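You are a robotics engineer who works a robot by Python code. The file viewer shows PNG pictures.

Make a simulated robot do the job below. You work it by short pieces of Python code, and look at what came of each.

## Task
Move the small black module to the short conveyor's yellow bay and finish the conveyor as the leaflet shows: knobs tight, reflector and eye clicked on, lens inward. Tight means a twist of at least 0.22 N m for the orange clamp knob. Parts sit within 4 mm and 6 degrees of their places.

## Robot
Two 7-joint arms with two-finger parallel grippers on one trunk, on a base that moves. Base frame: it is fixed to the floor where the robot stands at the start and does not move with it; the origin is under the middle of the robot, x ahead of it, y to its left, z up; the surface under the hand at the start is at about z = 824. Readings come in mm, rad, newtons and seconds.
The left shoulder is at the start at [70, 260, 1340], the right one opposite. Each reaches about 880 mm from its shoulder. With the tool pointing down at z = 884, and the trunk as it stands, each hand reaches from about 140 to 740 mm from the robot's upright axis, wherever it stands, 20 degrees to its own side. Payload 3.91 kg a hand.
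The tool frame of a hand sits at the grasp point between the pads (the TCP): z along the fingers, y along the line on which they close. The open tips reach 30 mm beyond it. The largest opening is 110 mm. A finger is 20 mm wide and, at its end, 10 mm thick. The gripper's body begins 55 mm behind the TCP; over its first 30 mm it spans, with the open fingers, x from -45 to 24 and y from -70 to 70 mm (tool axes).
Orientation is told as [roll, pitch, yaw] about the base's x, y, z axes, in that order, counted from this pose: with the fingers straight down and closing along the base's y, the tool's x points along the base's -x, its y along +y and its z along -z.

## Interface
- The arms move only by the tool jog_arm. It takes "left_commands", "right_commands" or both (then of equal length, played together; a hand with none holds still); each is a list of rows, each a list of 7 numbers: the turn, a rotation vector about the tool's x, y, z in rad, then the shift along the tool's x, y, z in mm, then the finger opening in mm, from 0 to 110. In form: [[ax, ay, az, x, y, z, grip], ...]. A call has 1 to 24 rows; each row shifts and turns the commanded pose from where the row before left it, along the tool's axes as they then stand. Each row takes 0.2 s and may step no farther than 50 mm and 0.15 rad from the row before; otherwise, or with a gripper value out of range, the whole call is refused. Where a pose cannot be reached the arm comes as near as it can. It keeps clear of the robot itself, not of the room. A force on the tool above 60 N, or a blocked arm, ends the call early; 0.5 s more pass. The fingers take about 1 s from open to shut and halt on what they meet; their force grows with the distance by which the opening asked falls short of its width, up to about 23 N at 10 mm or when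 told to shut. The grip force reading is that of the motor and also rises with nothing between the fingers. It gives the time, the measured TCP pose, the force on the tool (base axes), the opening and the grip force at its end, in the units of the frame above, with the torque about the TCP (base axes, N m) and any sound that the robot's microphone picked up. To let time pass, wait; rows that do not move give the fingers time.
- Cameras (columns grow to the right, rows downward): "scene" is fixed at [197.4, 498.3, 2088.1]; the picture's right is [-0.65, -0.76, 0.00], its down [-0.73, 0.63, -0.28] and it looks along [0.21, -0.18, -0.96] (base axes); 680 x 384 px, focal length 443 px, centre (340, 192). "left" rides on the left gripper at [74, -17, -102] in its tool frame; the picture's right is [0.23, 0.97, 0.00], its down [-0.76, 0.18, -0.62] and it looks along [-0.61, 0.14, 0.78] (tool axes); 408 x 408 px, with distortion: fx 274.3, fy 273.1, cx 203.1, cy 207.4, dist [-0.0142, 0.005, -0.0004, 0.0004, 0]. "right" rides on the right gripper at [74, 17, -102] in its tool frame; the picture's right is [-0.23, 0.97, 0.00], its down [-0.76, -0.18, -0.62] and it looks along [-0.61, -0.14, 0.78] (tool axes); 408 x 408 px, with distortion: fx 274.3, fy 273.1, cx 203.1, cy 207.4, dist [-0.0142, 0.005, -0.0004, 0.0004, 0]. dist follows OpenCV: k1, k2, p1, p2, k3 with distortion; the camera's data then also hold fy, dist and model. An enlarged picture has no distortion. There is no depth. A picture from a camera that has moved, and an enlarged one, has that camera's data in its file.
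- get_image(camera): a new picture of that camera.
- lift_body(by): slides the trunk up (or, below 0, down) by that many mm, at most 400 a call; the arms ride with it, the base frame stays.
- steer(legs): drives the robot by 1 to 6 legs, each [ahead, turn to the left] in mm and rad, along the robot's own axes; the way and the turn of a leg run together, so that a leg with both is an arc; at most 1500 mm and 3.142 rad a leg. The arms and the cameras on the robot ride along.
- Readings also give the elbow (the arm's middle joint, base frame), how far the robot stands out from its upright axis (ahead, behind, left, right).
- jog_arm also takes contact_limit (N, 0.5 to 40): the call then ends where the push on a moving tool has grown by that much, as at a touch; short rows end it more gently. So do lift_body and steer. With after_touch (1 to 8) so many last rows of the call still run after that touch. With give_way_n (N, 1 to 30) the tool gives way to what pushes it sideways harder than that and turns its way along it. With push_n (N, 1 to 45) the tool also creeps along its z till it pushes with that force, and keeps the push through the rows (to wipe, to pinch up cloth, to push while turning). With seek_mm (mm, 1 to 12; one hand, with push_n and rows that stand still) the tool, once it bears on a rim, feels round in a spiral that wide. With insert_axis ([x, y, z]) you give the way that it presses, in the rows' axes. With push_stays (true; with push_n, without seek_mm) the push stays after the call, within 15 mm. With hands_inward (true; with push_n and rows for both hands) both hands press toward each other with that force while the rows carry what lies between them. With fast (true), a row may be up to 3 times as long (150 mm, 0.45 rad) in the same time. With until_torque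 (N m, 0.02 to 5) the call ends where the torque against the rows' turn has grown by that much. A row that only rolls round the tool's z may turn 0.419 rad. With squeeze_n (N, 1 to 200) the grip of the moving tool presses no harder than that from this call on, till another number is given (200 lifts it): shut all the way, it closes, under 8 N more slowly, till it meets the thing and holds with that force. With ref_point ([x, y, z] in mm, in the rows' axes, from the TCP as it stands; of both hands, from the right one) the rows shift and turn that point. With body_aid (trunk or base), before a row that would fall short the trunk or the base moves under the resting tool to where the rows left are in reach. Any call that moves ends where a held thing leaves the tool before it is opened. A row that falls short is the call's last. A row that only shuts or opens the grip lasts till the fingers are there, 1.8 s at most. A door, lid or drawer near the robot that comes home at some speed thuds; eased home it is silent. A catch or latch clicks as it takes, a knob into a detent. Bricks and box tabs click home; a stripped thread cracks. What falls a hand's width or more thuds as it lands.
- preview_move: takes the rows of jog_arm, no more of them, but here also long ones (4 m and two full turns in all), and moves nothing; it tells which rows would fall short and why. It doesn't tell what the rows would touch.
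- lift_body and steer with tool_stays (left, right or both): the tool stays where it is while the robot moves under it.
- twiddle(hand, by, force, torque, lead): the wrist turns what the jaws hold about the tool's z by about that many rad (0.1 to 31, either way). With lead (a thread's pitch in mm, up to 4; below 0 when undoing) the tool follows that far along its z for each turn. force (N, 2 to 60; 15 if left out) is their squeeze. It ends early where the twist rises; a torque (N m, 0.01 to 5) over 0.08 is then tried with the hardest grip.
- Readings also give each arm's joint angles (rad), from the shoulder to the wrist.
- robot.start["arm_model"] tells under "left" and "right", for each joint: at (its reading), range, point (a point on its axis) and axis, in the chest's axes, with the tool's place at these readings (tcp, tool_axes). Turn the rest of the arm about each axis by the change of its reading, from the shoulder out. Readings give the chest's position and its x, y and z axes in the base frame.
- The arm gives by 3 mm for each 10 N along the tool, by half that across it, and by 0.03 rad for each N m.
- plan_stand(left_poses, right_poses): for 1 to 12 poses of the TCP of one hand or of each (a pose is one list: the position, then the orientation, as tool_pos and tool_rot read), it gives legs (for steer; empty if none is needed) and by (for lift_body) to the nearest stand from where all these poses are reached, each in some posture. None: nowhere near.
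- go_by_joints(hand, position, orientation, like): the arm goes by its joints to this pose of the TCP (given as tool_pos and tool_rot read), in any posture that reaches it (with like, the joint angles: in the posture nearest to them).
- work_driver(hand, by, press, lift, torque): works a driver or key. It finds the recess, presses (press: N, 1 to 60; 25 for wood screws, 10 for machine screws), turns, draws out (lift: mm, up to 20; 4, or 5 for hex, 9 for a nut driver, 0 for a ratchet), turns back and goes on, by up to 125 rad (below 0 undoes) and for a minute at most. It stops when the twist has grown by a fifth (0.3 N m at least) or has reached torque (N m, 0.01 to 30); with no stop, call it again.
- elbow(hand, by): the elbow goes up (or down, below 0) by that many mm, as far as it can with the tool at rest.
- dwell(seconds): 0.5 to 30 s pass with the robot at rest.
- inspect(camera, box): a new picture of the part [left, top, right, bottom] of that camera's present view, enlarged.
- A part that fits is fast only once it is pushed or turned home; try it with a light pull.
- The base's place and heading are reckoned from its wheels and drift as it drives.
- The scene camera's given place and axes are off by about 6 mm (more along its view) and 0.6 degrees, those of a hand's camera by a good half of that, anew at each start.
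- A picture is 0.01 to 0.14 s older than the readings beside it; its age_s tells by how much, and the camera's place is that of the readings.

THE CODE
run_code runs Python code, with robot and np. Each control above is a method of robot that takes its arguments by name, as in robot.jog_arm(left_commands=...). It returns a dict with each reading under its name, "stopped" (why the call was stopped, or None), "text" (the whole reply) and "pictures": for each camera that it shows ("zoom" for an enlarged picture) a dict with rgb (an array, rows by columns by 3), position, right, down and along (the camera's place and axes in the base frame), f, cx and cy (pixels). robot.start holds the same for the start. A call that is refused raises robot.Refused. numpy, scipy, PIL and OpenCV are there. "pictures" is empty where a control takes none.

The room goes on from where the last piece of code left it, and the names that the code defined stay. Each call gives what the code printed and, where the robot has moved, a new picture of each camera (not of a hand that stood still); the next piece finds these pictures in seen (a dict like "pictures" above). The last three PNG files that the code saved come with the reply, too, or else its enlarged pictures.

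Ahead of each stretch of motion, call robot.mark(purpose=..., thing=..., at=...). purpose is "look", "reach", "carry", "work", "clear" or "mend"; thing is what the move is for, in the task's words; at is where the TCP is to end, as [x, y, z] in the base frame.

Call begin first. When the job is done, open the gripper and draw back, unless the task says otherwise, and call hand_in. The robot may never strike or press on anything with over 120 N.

Request:
begin()

```text
The code runs in /workdir/runs/start0.
time_s: 0.0
left_tool_pos: [489.7, 400.9, 1115.0]
left_tool_rot: [-0.001, 0.0, 0.001]
left_force: [-0.1, -0.3, -0.2]
left_ft_torque: [0.0, 0.0, -0.04]
left_gripper_width: 109.9
left_grip_force: 0.1
left_joint angles: [-0.894, 2.379, 0.564, 1.901, -0.958, 0.295, 2.557]
left_elbow: [305.8, 511.4, 1495.9]
right_tool_pos: [314.0, -36.8, 1191.2]
right_tool_rot: [0.001, 0.0, 0.0]
right_force: [0.1, 0.1, -0.2]
right_ft_torque: [-0.02, -0.02, 0.01]
right_gripper_width: 110.0
right_grip_force: 0.0
right_joint angles: [1.901, 0.049, -1.408, 2.34, -1.459, 0.358, -2.375]
right_elbow: [424.5, -248.4, 1462.6]
trunk travel left (down, up): [-850.0, 90.0]
robot x, y, heading: [1.9, -0.5, 0.001]
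stands out: [542.0, 284.0, 594.0, 325.0]
chest position: [1.2, 1.1, 1339.3]
chest axes: [[1.0, 0.0, -0.0002], [0.0, 1.0, -0.0002], [0.0002, 0.0002, 1.0]]
at 0 s; pictures: scene, right, left
```

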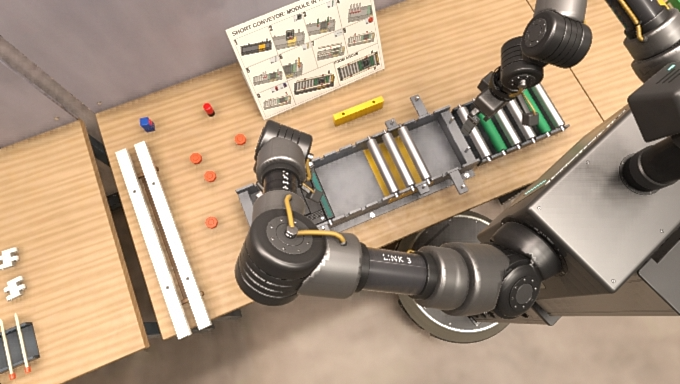

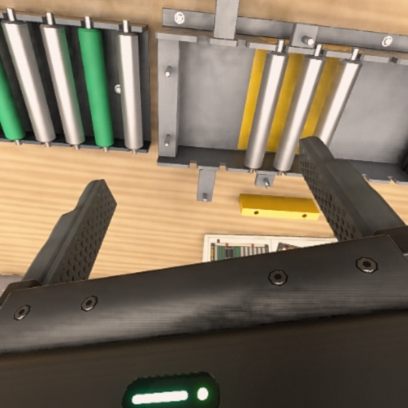

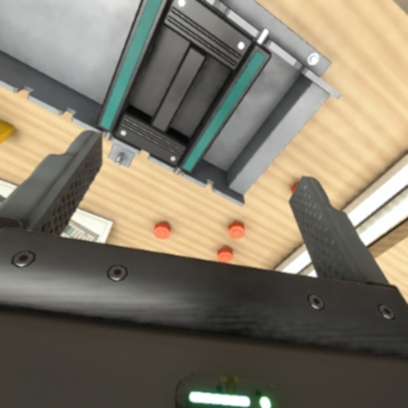

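```python
from PIL import Image
import json
def save(p,name,scale=1):
    im=Image.fromarray(np.asarray(p['rgb']).astype(np.uint8))
    if scale!=1: im=im.resize((int(im.width*scale),int(im.height*scale)),Image.LANCZOS)
    im.save(name)
r=robot.inspect(camera='scene',box=[220,0,390,125])
print(r['text']); 
print({k:(v if k!='rgb' else v.shape) for k,v in r['pictures']['zoom'].items()})
save(r['pictures']['zoom'],'leaf.png')
print(robot.start.keys())
print(robot.start['arm_model'])
for k,p in robot.start['pictures'].items(): print(k,{a:(v if a!='rgb' else v.shape) for a,v in p.items()})
```

```text
3.07 times; it has an f, cx and cy of its own
{'position': array([ 197.4,  498.3, 2088.1]), 'right': array([-0.6529, -0.7575,  0.    ]), 'down': array([-0.7281,  0.6276, -0.2755]), 'along': array([ 0.2087, -0.1799, -0.9613]), 'f': 1361.7, 'cx': 447.5, 'cy': 589.8, 'age_s': 0.035, 'rgb': (384, 680, 3)}
dict_keys(['stopped', 'text', 'time_s', 'left_tool_pos', 'left_tool_rot', 'left_force', 'left_ft_torque', 'left_gripper_width', 'left_grip_force', 'left_joint angles', 'left_elbow', 'right_tool_pos', 'right_tool_rot', 'right_force', 'right_ft_torque', 'right_gripper_width', 'right_grip_force', 'right_joint angles', 'right_elbow', 'trunk travel left (down, up)', 'robot x, y, heading', 'stands out', 'chest position', 'chest axes', 'pictures', 'arm_model'])
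{'left': {'at': [-0.89274, 2.37888, 0.56409, 1.90066, -0.95784, 0.29496, 2.55656], 'range': [[-1.15192, 2.96706], [-0.40143, 2.56563], [-2.56563, 2.56563], [0.03491, 2.51327], [-1.46608, 1.46608], [-2.00713, 2.00713], [-3.00197, 3.00197]], 'point': [[69.8, 187.6, 0.1], [69.8, 259.9, 0.1], [133.7, 338.3, 51.6], [308.2, 509.3, 158.6], [470.1, 388.9, 39.9], [489.0, 401.4, -34.3], [489.0, 401.4, -89.3]], 'axis': [[0.0, -1.0, -0.0002], [0.6274, 0.0001, -0.7787], [-0.563, -0.6908, -0.4537], [-0.1192, 0.6111, -0.7825], [-0.7976, -0.5283, -0.2911], [-0.5523, 0.8337, 0.0], [-0.0004, -0.0003, 1.0]], 'slides': [False, False, False, False, False, False, False], 'tcp': [489.0, 401.4, -224.3], 'tool_axes': [[-1.0, 0.0, -0.0004], [0.0, 1.0, 0.0003], [0.0004, 0.0003, -1.0]]}, 'right': {'at': [1.90031, 0.04922, -1.40848, 2.33979, -1.45997, 0.35709, -2.37487], 'range': [[-1.15192, 2.96706], [-0.40143, 2.56563], [-2.56563, 2.56563], [0.03491, 2.51327], [-1.46608, 1.46608], [-2.00713, 2.00713], [-3.00197, 3.00197]], 'point': [[69.8, -188.0, 0.1], [69.8, -260.4, 0.0], [177.1, -266.0, 36.7], [427.2, -248.5, 127.6], [294.5, -56.0, 114.4], [314.0, -37.2, 41.8], [314.0, -37.2, -13.2]], 'axis': [[0.0, -1.0, -0.0002], [0.3237, 0.0002, -0.9462], [0.945, -0.0493, 0.3233], [-0.3269, -0.1615, 0.9311], [0.6747, 0.65, 0.3496], [-0.6938, 0.7201, 0.0001], [0.0001, 0.0001, -1.0]], 'slides': [False, False, False, False, False, False, False], 'tcp': [314.1, -37.1, -148.2], 'tool_axes': [[-1.0, 0.0, -0.0001], [0.0, 1.0, 0.0001], [0.0001, 0.0001, -1.0]]}}
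scene {'position': array([ 197.4,  498.3, 2088.1]), 'right': array([-0.6529, -0.7575,  0.    ]), 'down': array([-0.7281,  0.6276, -0.2755]), 'along': array([ 0.2087, -0.1799, -0.9613]), 'f': 443.3, 'cx': 340.0, 'cy': 192.0, 'age_s': 0.035, 'rgb': (384, 680, 3)}
right {'position': array([ 240.5,  -19.2, 1293.5]), 'right': array([ 2.280e-01,  9.736e-01, -8.000e-04]), 'down': array([ 0.7611, -0.1778,  0.6238]), 'along': array([ 0.6073, -0.1428, -0.7815]), 'f': 274.3, 'cx': 203.1, 'cy': 207.4, 'fy': 273.1, 'dist': array([-0.0142,  0.005 , -0.0004,  0.0004,  0.    ]), 'model': 'radial', 'age_s': 0.022, 'rgb': (408, 408, 3)}
left {'position': array([ 416.2,  383. , 1216.6]), 'right': array([-0.2275,  0.9738, -0.0017]), 'down': array([0.7611, 0.1788, 0.6235]), 'along': array([ 0.6075,  0.1406, -0.7818]), 'f': 274.3, 'cx': 203.1, 'cy': 207.4, 'fy': 273.1, 'dist': array([-0.0142,  0.005 , -0.0004,  0.0004,  0.    ]), 'model': 'radial', 'age_s': 0.035, 'rgb': (408, 408, 3)}
at 0 s; pictures: leaf.png
```

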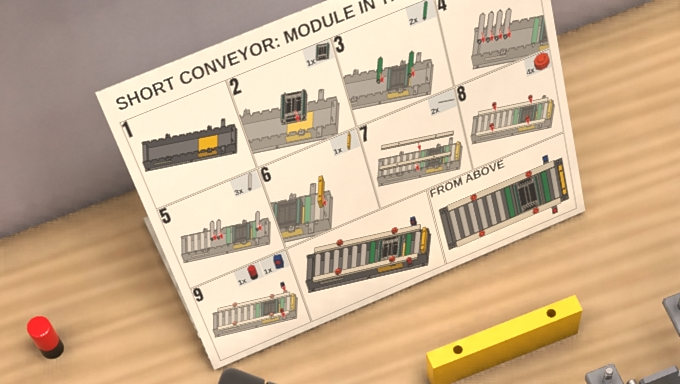

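```python
import cv2
def zoom(cam,box,name=None,scale=1):
    r=robot.inspect(camera=cam,box=[int(b) for b in box])
    p=r['pictures']['zoom']
    if name: save(p,name,scale)
    return p
Z1=zoom('scene',[225,10,338,74],'a.png',2)
Z2=zoom('scene',[285,0,398,64],'b.png',2)
Z3=zoom('scene',[245,58,358,122],'c.png',2)
```

```text
at 0 s; pictures: a.png, b.png, c.png
```

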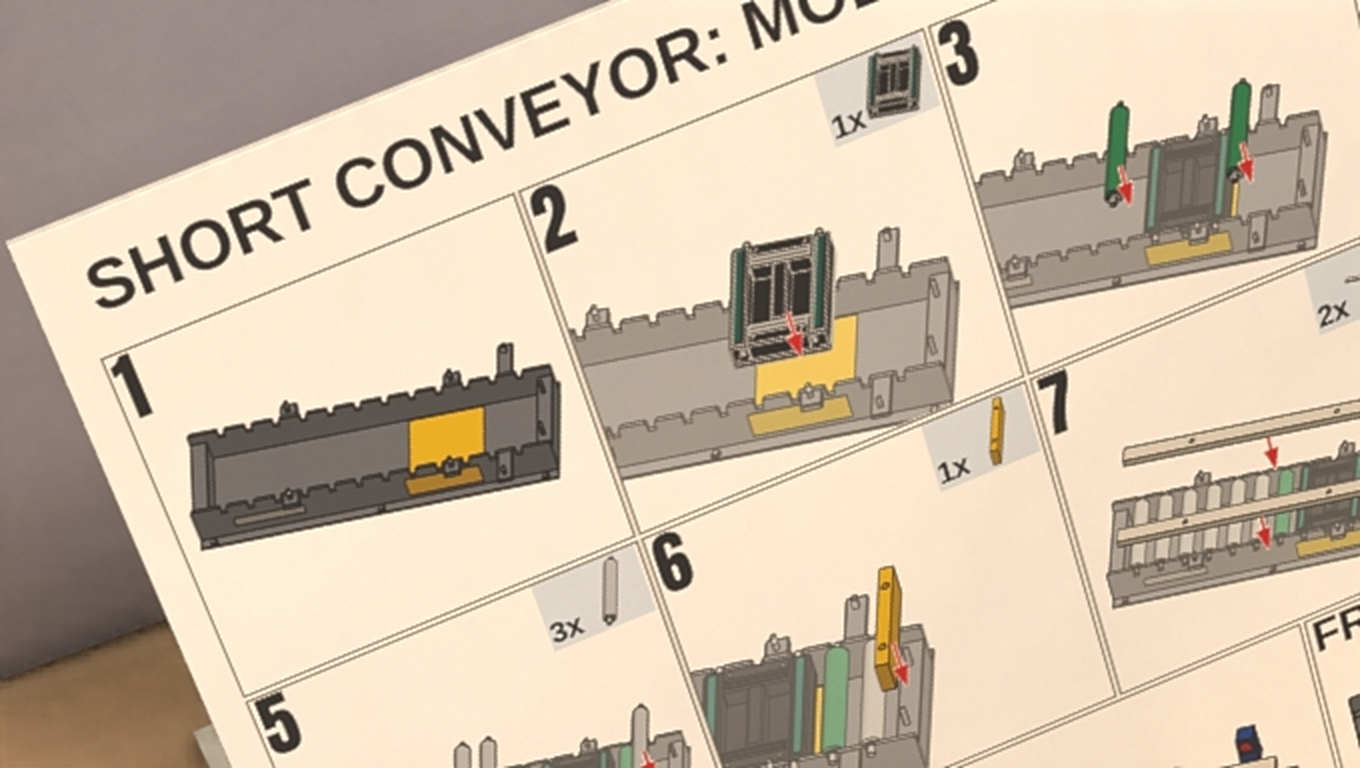

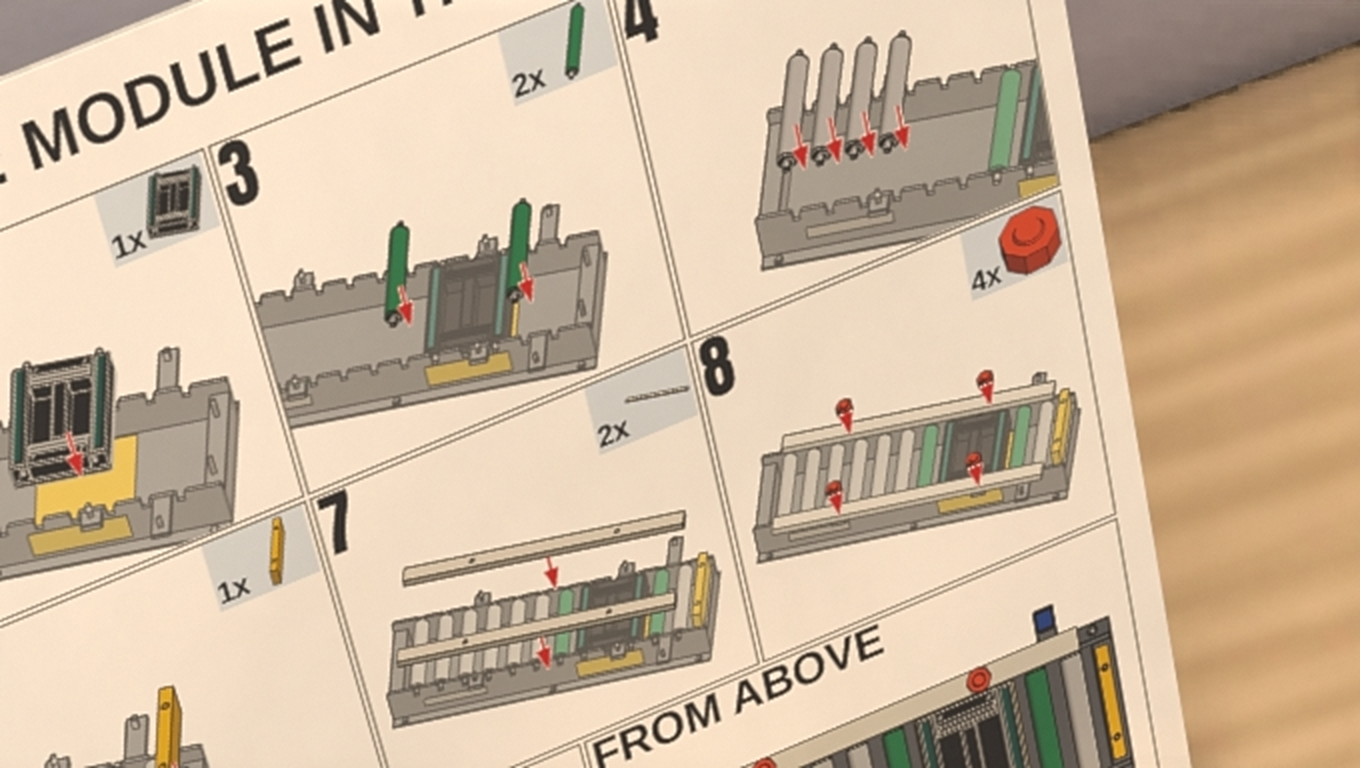

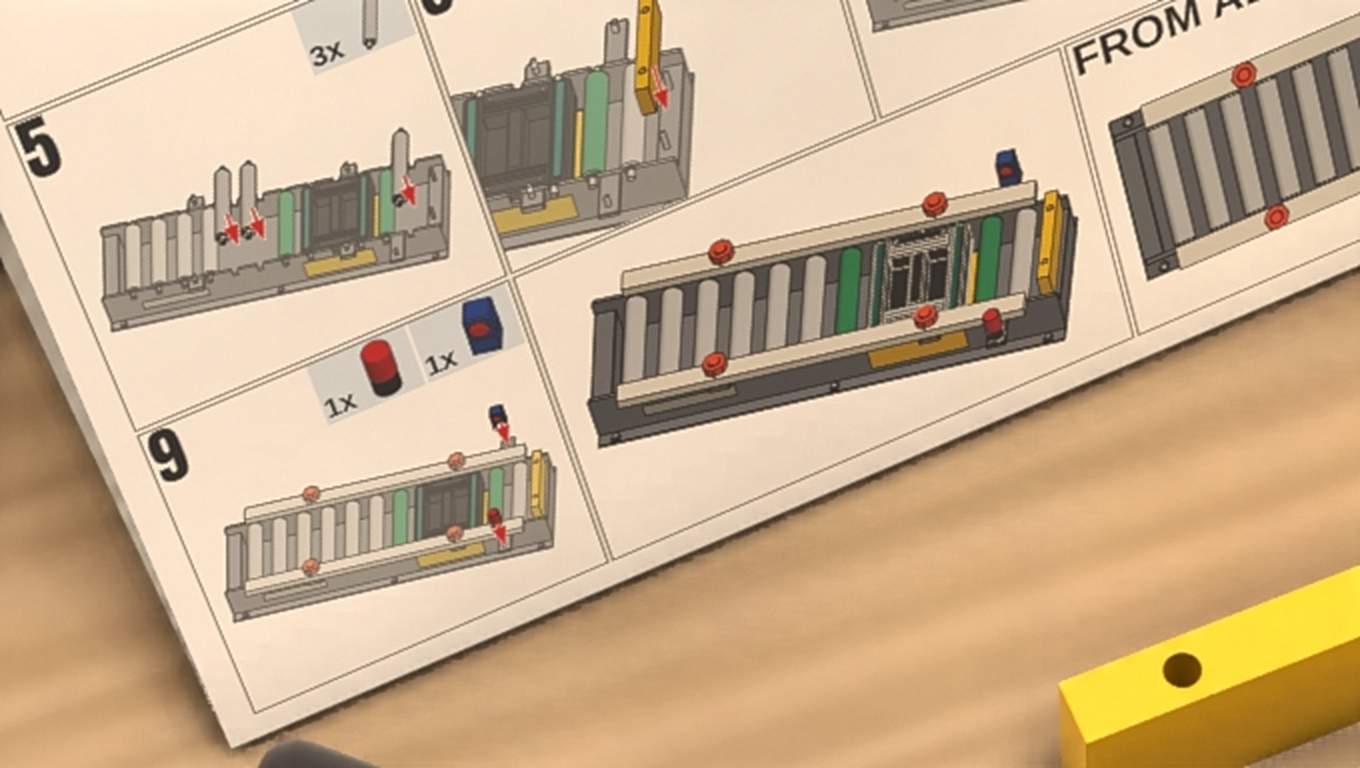

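```python
Z1=zoom('scene',[290,45,390,101],'a.png',2)
Z2=zoom('scene',[290,80,490,230],'b.png',2)
Z3=zoom('scene',[430,60,600,180],'c.png',2)
```

```text
at 0 s; pictures: a.png, b.png, c.png
```

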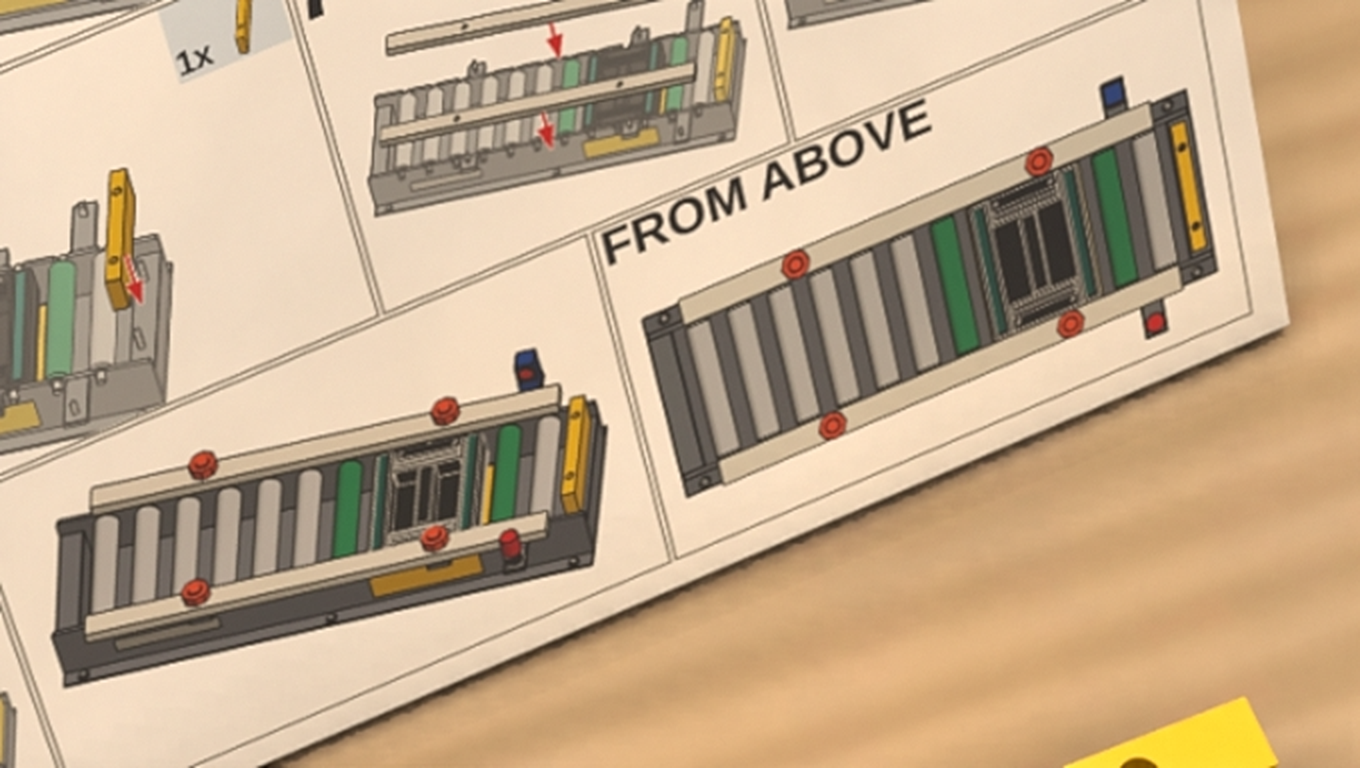

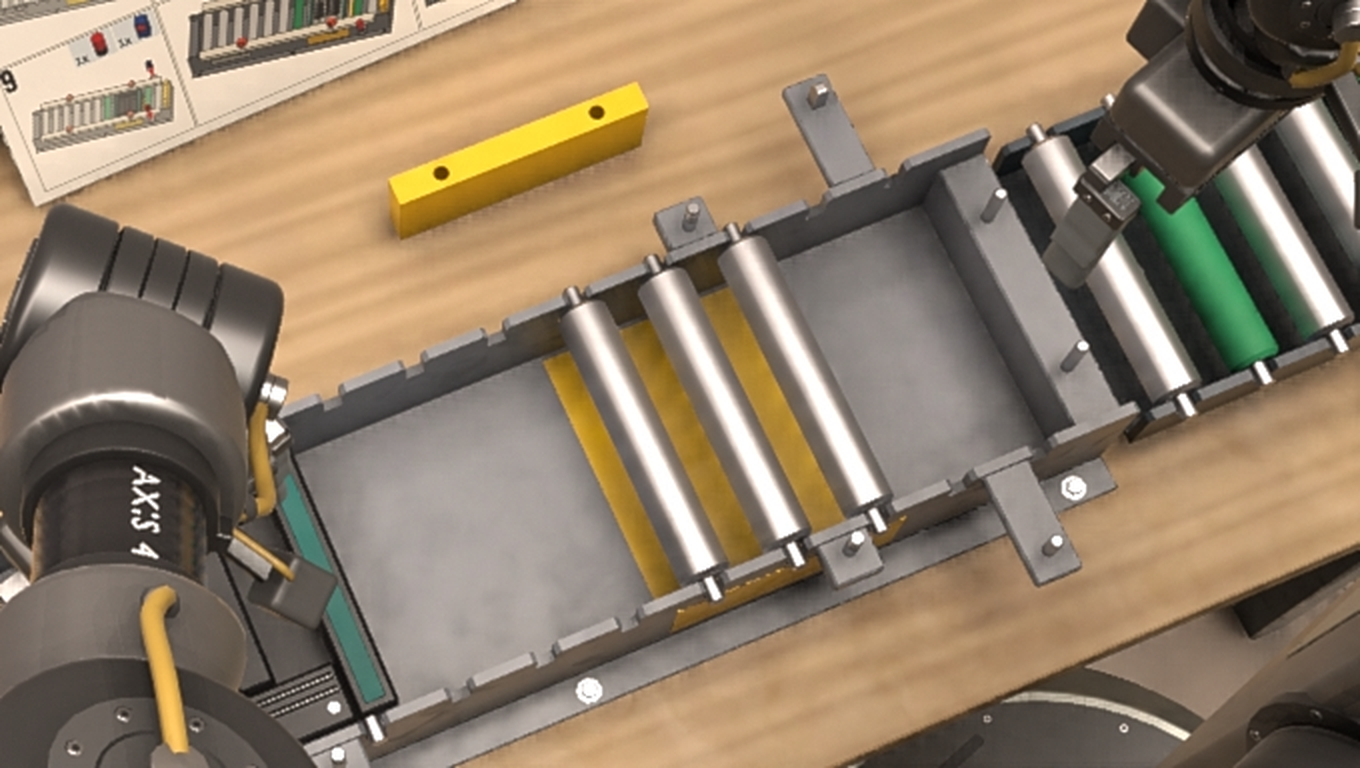

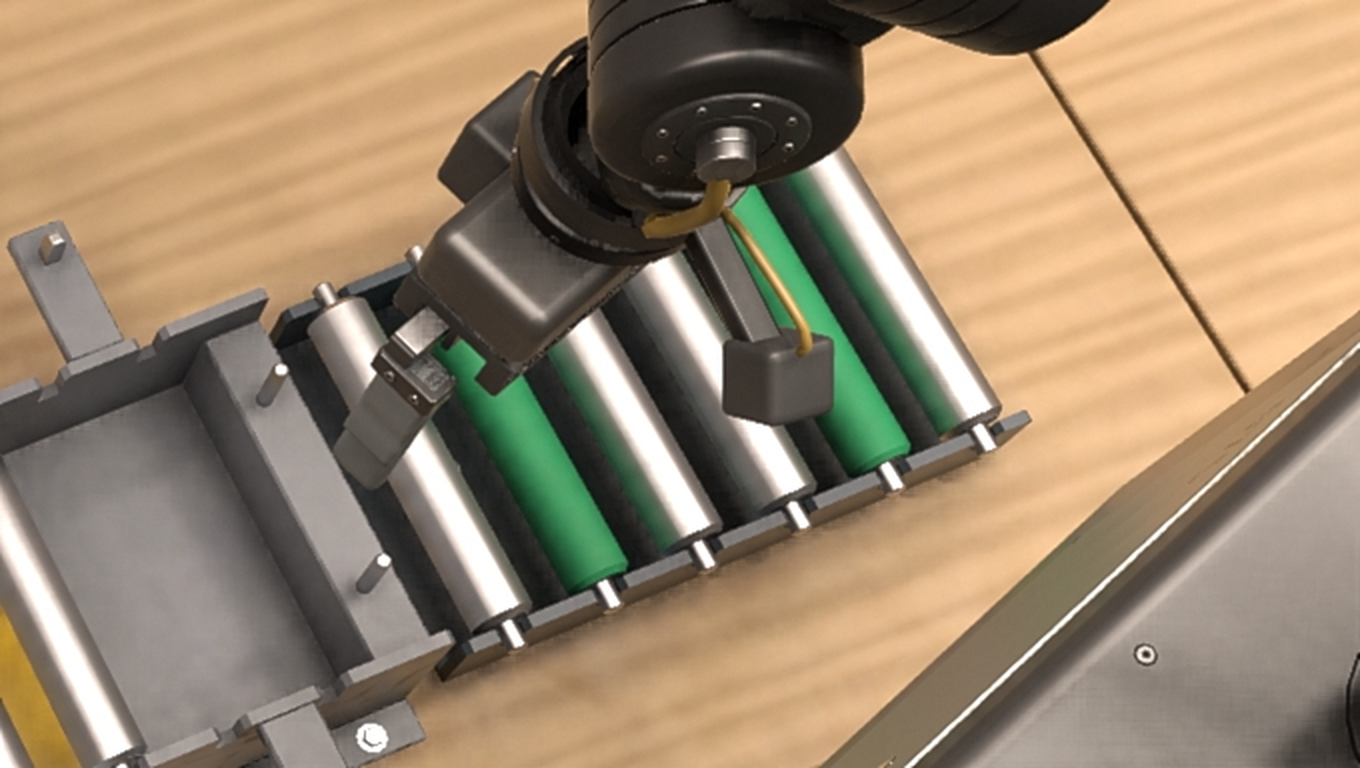

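```python
Z4=zoom('scene',[100,80,300,240],'a.png',2)
Z5=zoom('scene',[100,190,320,350],'b.png',2)
Z6=zoom('left',[0,0,408,300],'c.png',3)
```

```text
at 0 s; pictures: a.png, b.png, c.png
```

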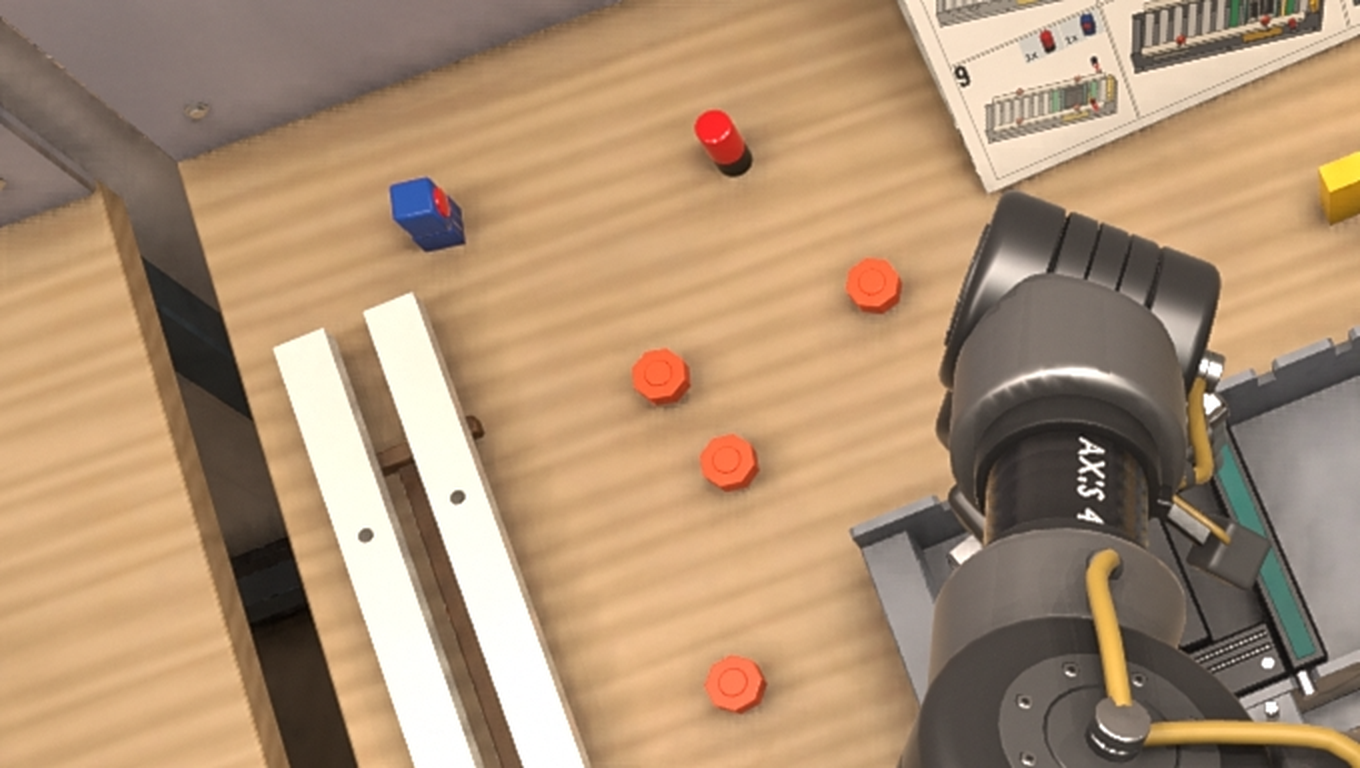

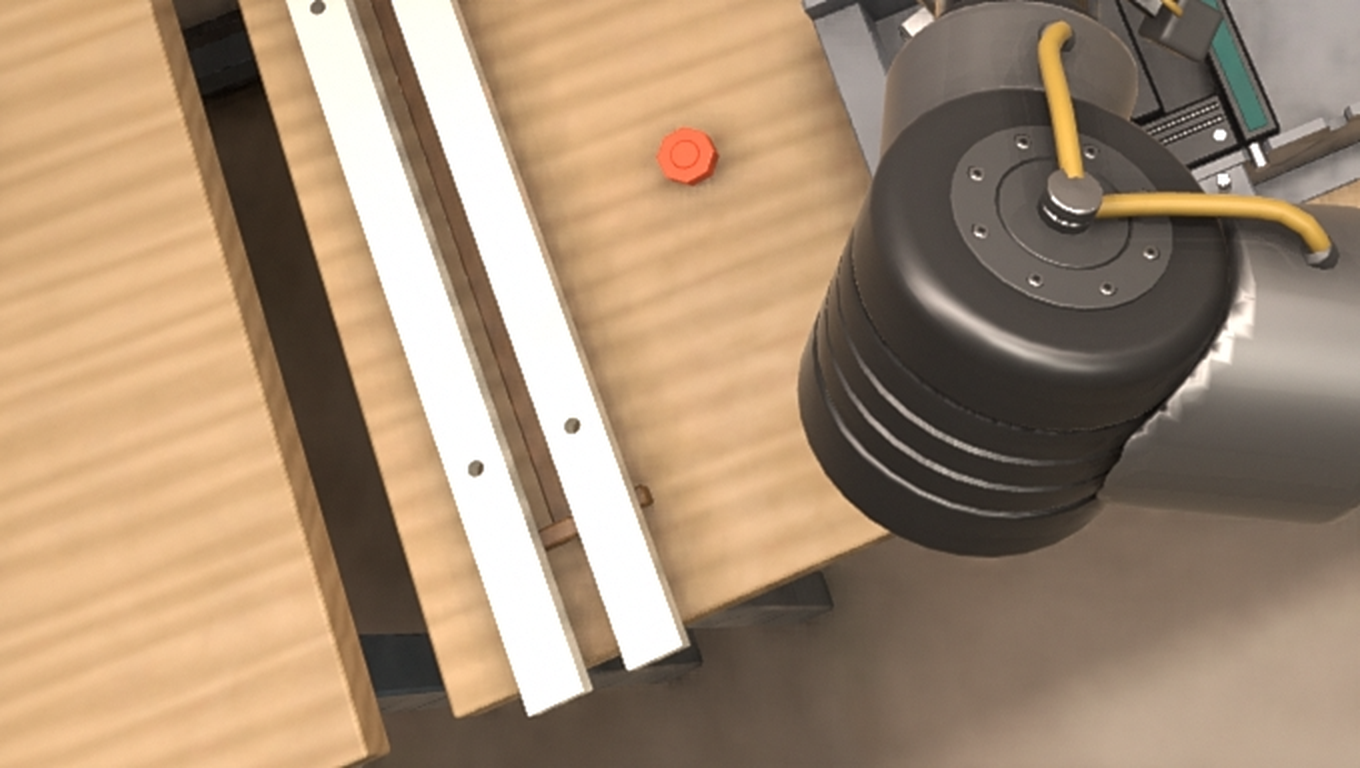

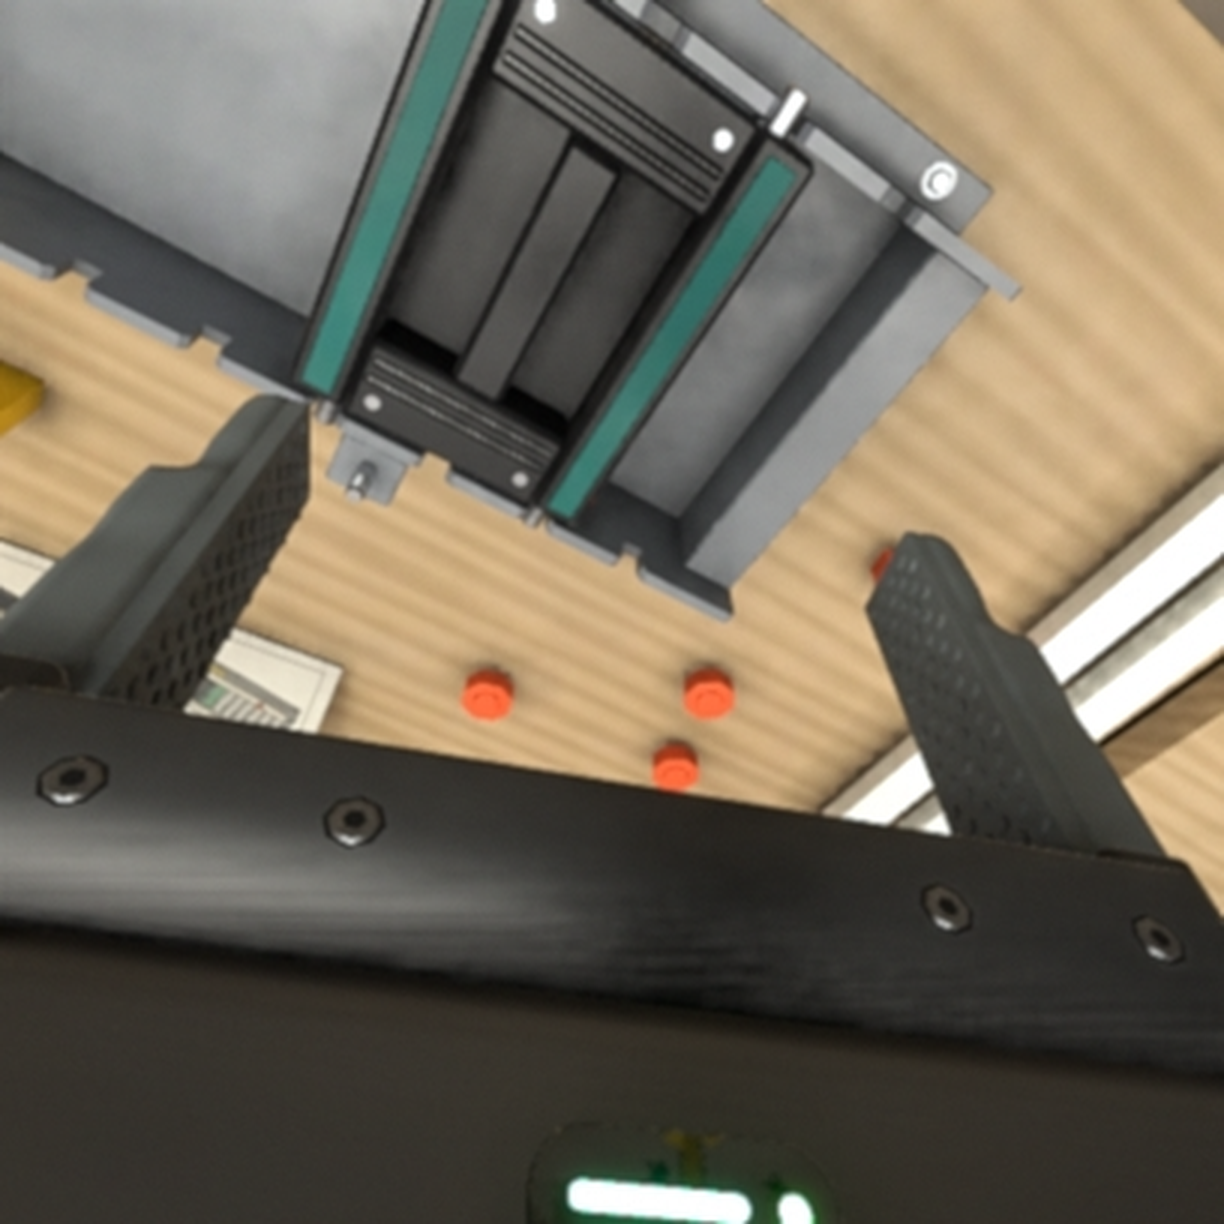

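```python
import time, pickle
def mosaic(cam,S=6,box=None):
    W,H=(680,384) if cam=='scene' else (408,408)
    if box is None: box=[0,0,W,H]
    tw,th=int(W/S),int(H/S)
    f0=443.3 if cam=='scene' else 274.3
    c0=(340.,192.) if cam=='scene' else (203.1,207.4)
    F=f0*S; CX=(c0[0]-box[0])*S; CY=(c0[1]-box[1])*S
    OW,OH=int((box[2]-box[0])*S),int((box[3]-box[1])*S)
    out=np.zeros((OH,OW,3),np.uint8)
    nx=int(np.ceil((box[2]-box[0]-tw)/(tw-5)))+1; ny=int(np.ceil((box[3]-box[1]-th)/(th-5)))+1
    for y in np.linspace(box[1],max(box[1],box[3]-th),max(ny,1)):
        for x in np.linspace(box[0],max(box[0],box[2]-tw),max(nx,1)):
            x=int(round(x));y0=int(round(y))
            p=robot.inspect(camera=cam,box=[x,y0,min(W,x+tw),min(H,y0+th)])['pictures']['zoom']
            s=F/p['f']
            M=np.array([[s,0,CX-s*p['cx']],[0,s,CY-s*p['cy']]])
            im=cv2.warpAffine(np.asarray(p['rgb']).astype(np.uint8),M,(OW,OH),flags=cv2.INTER_CUBIC,borderMode=cv2.BORDER_REPLICATE)
            m=cv2.warpAffine(np.ones(p['rgb'].shape[:2],np.uint8),M,(OW,OH),flags=cv2.INTER_NEAREST)
            m=cv2.erode(m,np.ones((3,3),np.uint8))>0
            out[m]=im[m]
    return dict(rgb=out,f=F,cx=CX,cy=CY,position=np.array(p['position']),right=np.array(p['right']),down=np.array(p['down']),along=np.array(p['along']),cam=cam)
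t=time.time()
p=zoom('right',[100,100,168,168]); print({k:(v if k!='rgb' else v.shape) for k,v in p.items()}, time.time()-t)
MR0=mosaic('right',box=[0,0,408,280]); print(time.time()-t)
save(MR0,'a.png',0.6)
```

```text
{'position': array([ 240.5,  -19.2, 1293.5]), 'right': array([ 2.280e-01,  9.736e-01, -8.000e-04]), 'down': array([ 0.7611, -0.1778,  0.6238]), 'along': array([ 0.6073, -0.1428, -0.7815]), 'f': 1629.9, 'cx': 615.8, 'cy': 642.9, 'age_s': 0.022, 'rgb': (408, 408, 3)} 0.8163256645202637
32.09542226791382
at 0 s; pictures: a.png
```

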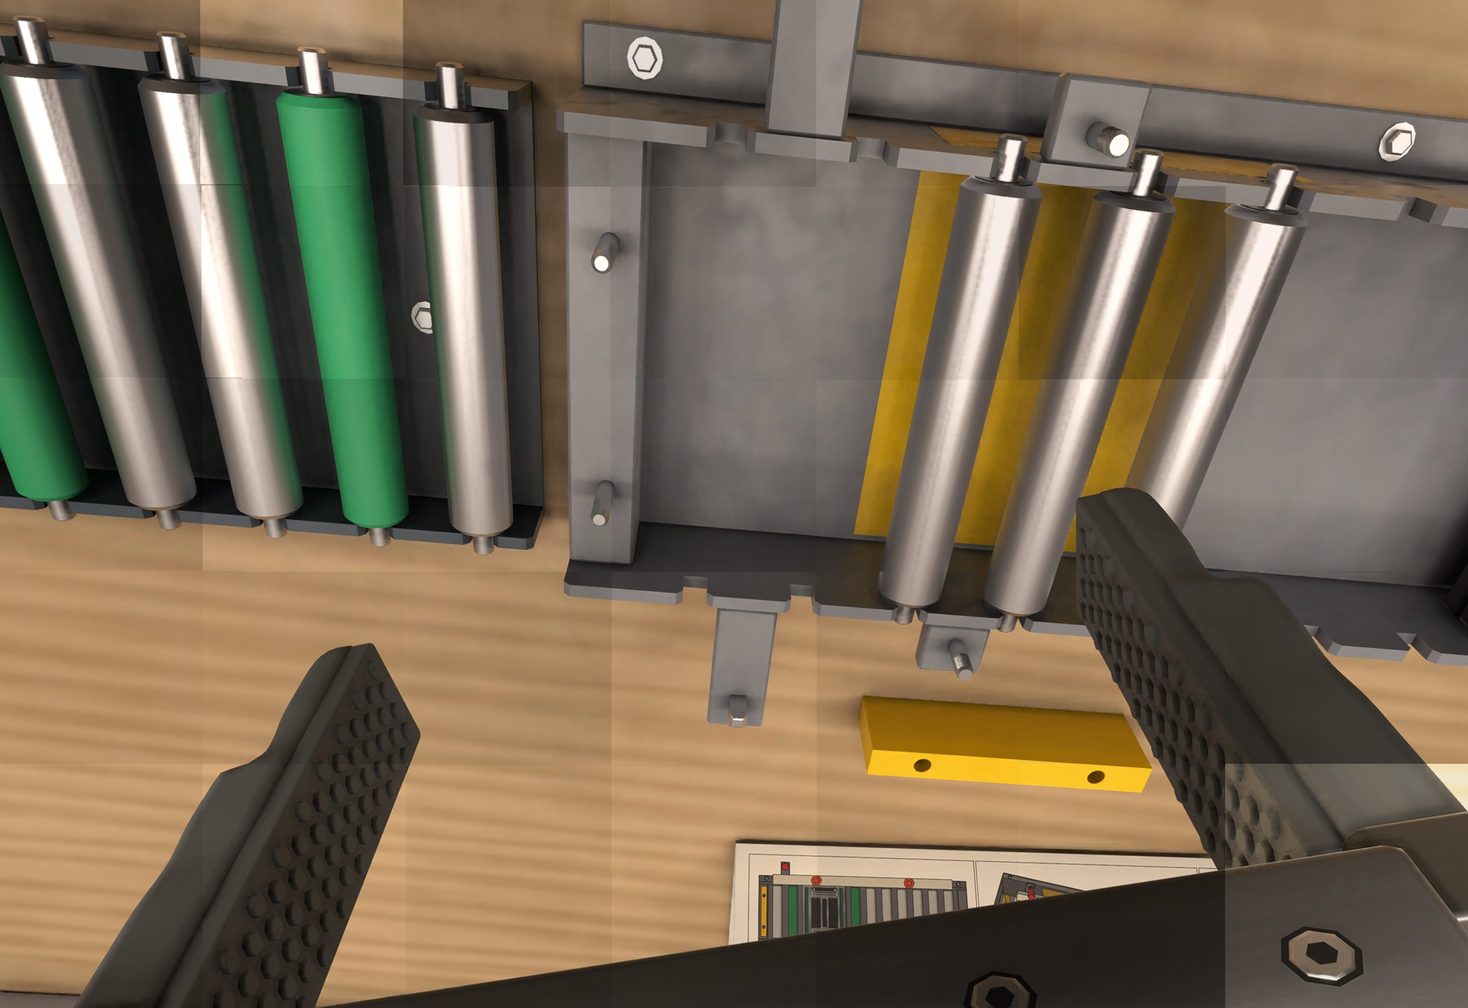

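```python
ML0=mosaic('left',box=[0,0,408,280])
save(ML0,'a.png',0.6)
```

```text
at 0 s; pictures: a.png
```

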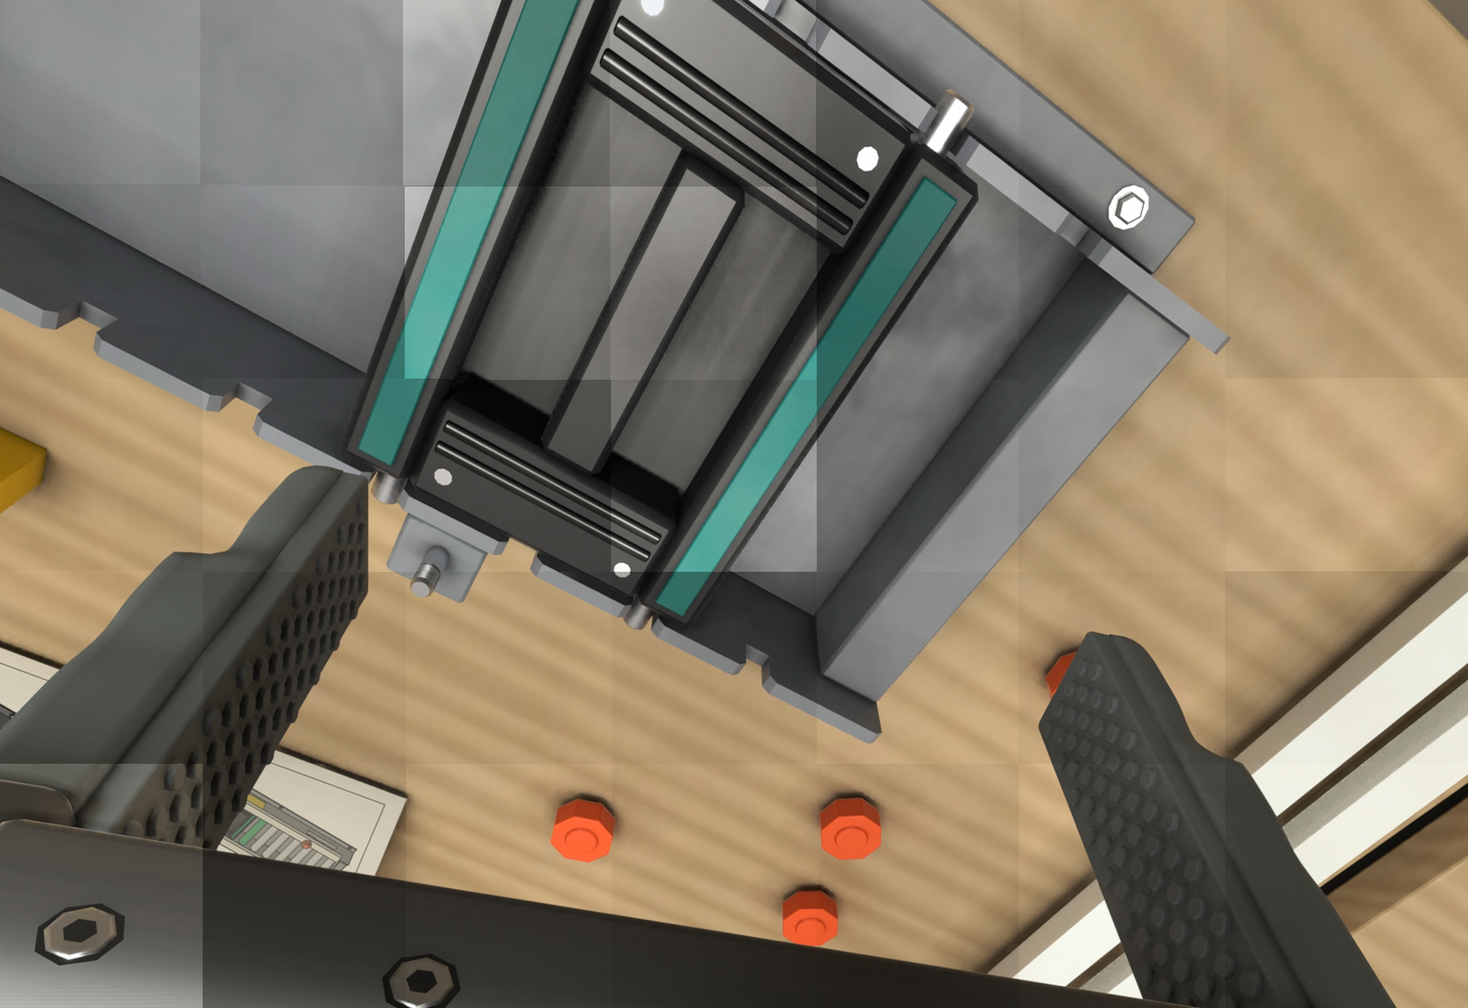

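```python
MS0=mosaic('scene',box=[90,60,590,350])
save(MS0,'a.png',0.5)
pickle.dump((MS0,ML0,MR0),open('m0.pkl','wb'))
```

```text
at 0 s; pictures: a.png
```

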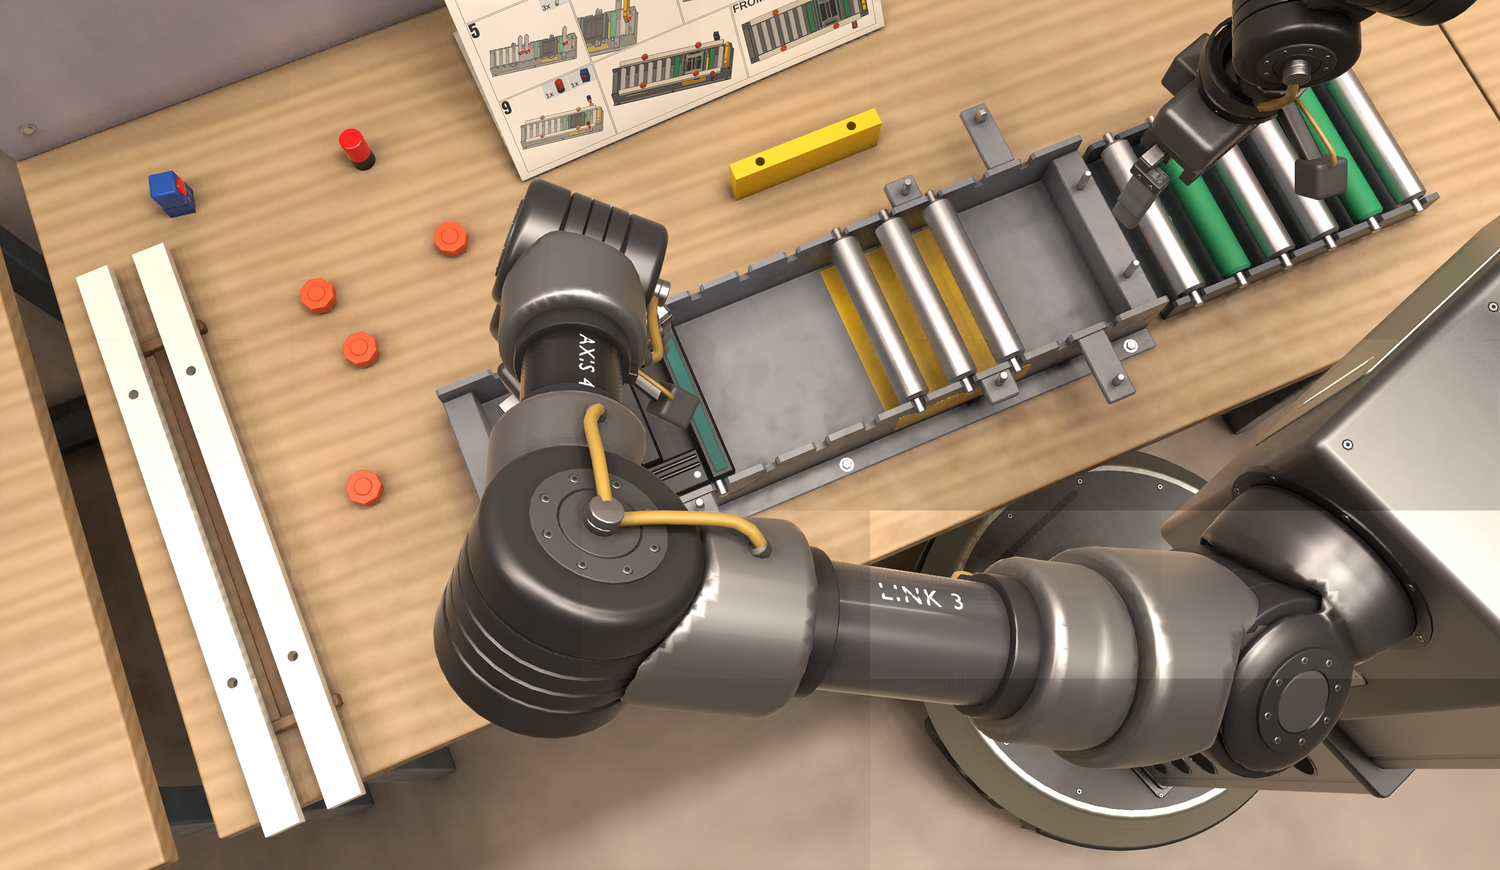

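```python
from scipy.spatial.transform import Rotation as Rot
from scipy.optimize import least_squares
from PIL import ImageDraw
np.set_printoptions(precision=2,suppress=True,linewidth=160)
def camR(p):
    R=np.array([p['right'],p['down'],p['along']],float).T
    U,_,Vt=np.linalg.svd(R); return U@Vt
def ray(p,uv):
    d=camR(p)@np.array([(uv[0]-p['cx'])/p['f'],(uv[1]-p['cy'])/p['f'],1.]); return d/np.linalg.norm(d)
def proj(p,X):
    q=(np.asarray(X,float)-p['position'])@camR(p)
    return np.stack([p['cx']+p['f']*q[...,0]/q[...,2],p['cy']+p['f']*q[...,1]/q[...,2]],-1)
def onz(p,uv,z):
    d=ray(p,uv); return p['position']+d*(z-p['position'][2])/d[2]
def tri(obs):
    A=np.zeros((3,3));b=np.zeros(3)
    for p,uv in obs:
        d=ray(p,uv);M=np.eye(3)-np.outer(d,d);A+=M;b+=M@p['position']
    X=np.linalg.solve(A,b)
    return X,[round(float(np.linalg.norm(np.cross(X-p['position'],ray(p,uv)))),2) for p,uv in obs]
def sheet(items,name,half=40,k=4,cols=4):
    rows=(len(items)+cols-1)//cols; s=2*half*k
    S=Image.new('RGB',(cols*s,rows*s))
    for i,(p,uv,lab) in enumerate(items):
        M=np.array([[k,0,s/2-k*uv[0]],[0,k,s/2-k*uv[1]]],float)
        im=Image.fromarray(cv2.warpAffine(np.asarray(p['rgb']).astype(np.uint8),M,(s,s),flags=cv2.INTER_CUBIC))
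        d=ImageDraw.Draw(im)
        for t in range(-half,half+1,10):
            d.line([s/2+t*k,0,s/2+t*k,6],fill='cyan'); d.line([0,s/2+t*k,6,s/2+t*k],fill='cyan')
        d.line([s/2-8,s/2,s/2+8,s/2],fill='red');d.line([s/2,s/2-8,s/2,s/2+8],fill='red')
        d.text((10,10),f"{lab} {uv[0]:.1f},{uv[1]:.1f}",fill='yellow'); d.rectangle([0,0,s-1,s-1],outline='black')
        S.paste(im,((i%cols)*s,(i//cols)*s))
    S.save(name)
fs=dict(boltR=(1130.5,345),boltM=(846.5,464.5),pinN=(1134.5,261.5),pinF=(1087,175),studNR=(1002.5,378),studFR=(907,180),holeR=(851,125.5),holeL=(760,161),k1=(450,236),k2=(317,293),k3=(359,347),riv=(697,474.5))
fr=dict(boltR=(645,58),boltM=(1398,141),pinN=(601,263),pinF=(601,519),studNR=(1117,143),studFR=(965,672),holeR=(922,765),holeL=(1096,776))
fl=dict(k1=(581,840),k2=(810,928),k3=(852,838),riv=(652,3))
fs={k:np.array(v)*2. for k,v in fs.items()};fr={k:np.array(v)/.6 for k,v in fr.items()};fl={k:np.array(v)/.6 for k,v in fl.items()}
sheet([(MS0,v,k) for k,v in fs.items()],'a.png')
sheet([(MR0,v,k) for k,v in fr.items()]+[(ML0,v,k) for k,v in fl.items()],'b.png')
for k in fr: print(k,*tri([(MS0,fs[k]),(MR0,fr[k])]))
for k in fl: print(k,*tri([(MS0,fs[k]),(ML0,fl[k])]))
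```

```text
boltR [262.75 -58.83 828.96] [0.63, 0.63]
boltM [359.38 234.73 819.47] [0.96, 0.96]
pinN [314.03 -84.52 910.38] [1.49, 1.49]
pinF [ 409.06 -115.9   906.29] [0.5, 0.5]
studNR [313.92  92.45 918.82] [1.02, 1.02]
studFR [515.04  25.75 918.62] [1.5, 1.5]
holeR [613.19   4.2  862.45] [0.2, 0.2]
holeL [643.77 100.23 862.59] [0.09, 0.09]
k1 [797.18 385.97 831.84] [2.12, 2.12]
k2 [831.48 524.06 837.85] [2.0, 2.0]
k3 [757.46 525.82 838.4 ] [2.21, 2.21]
riv [428.49 364.13 912.32] [1.41, 1.41]
at 0 s; pictures: a.png, b.png
```

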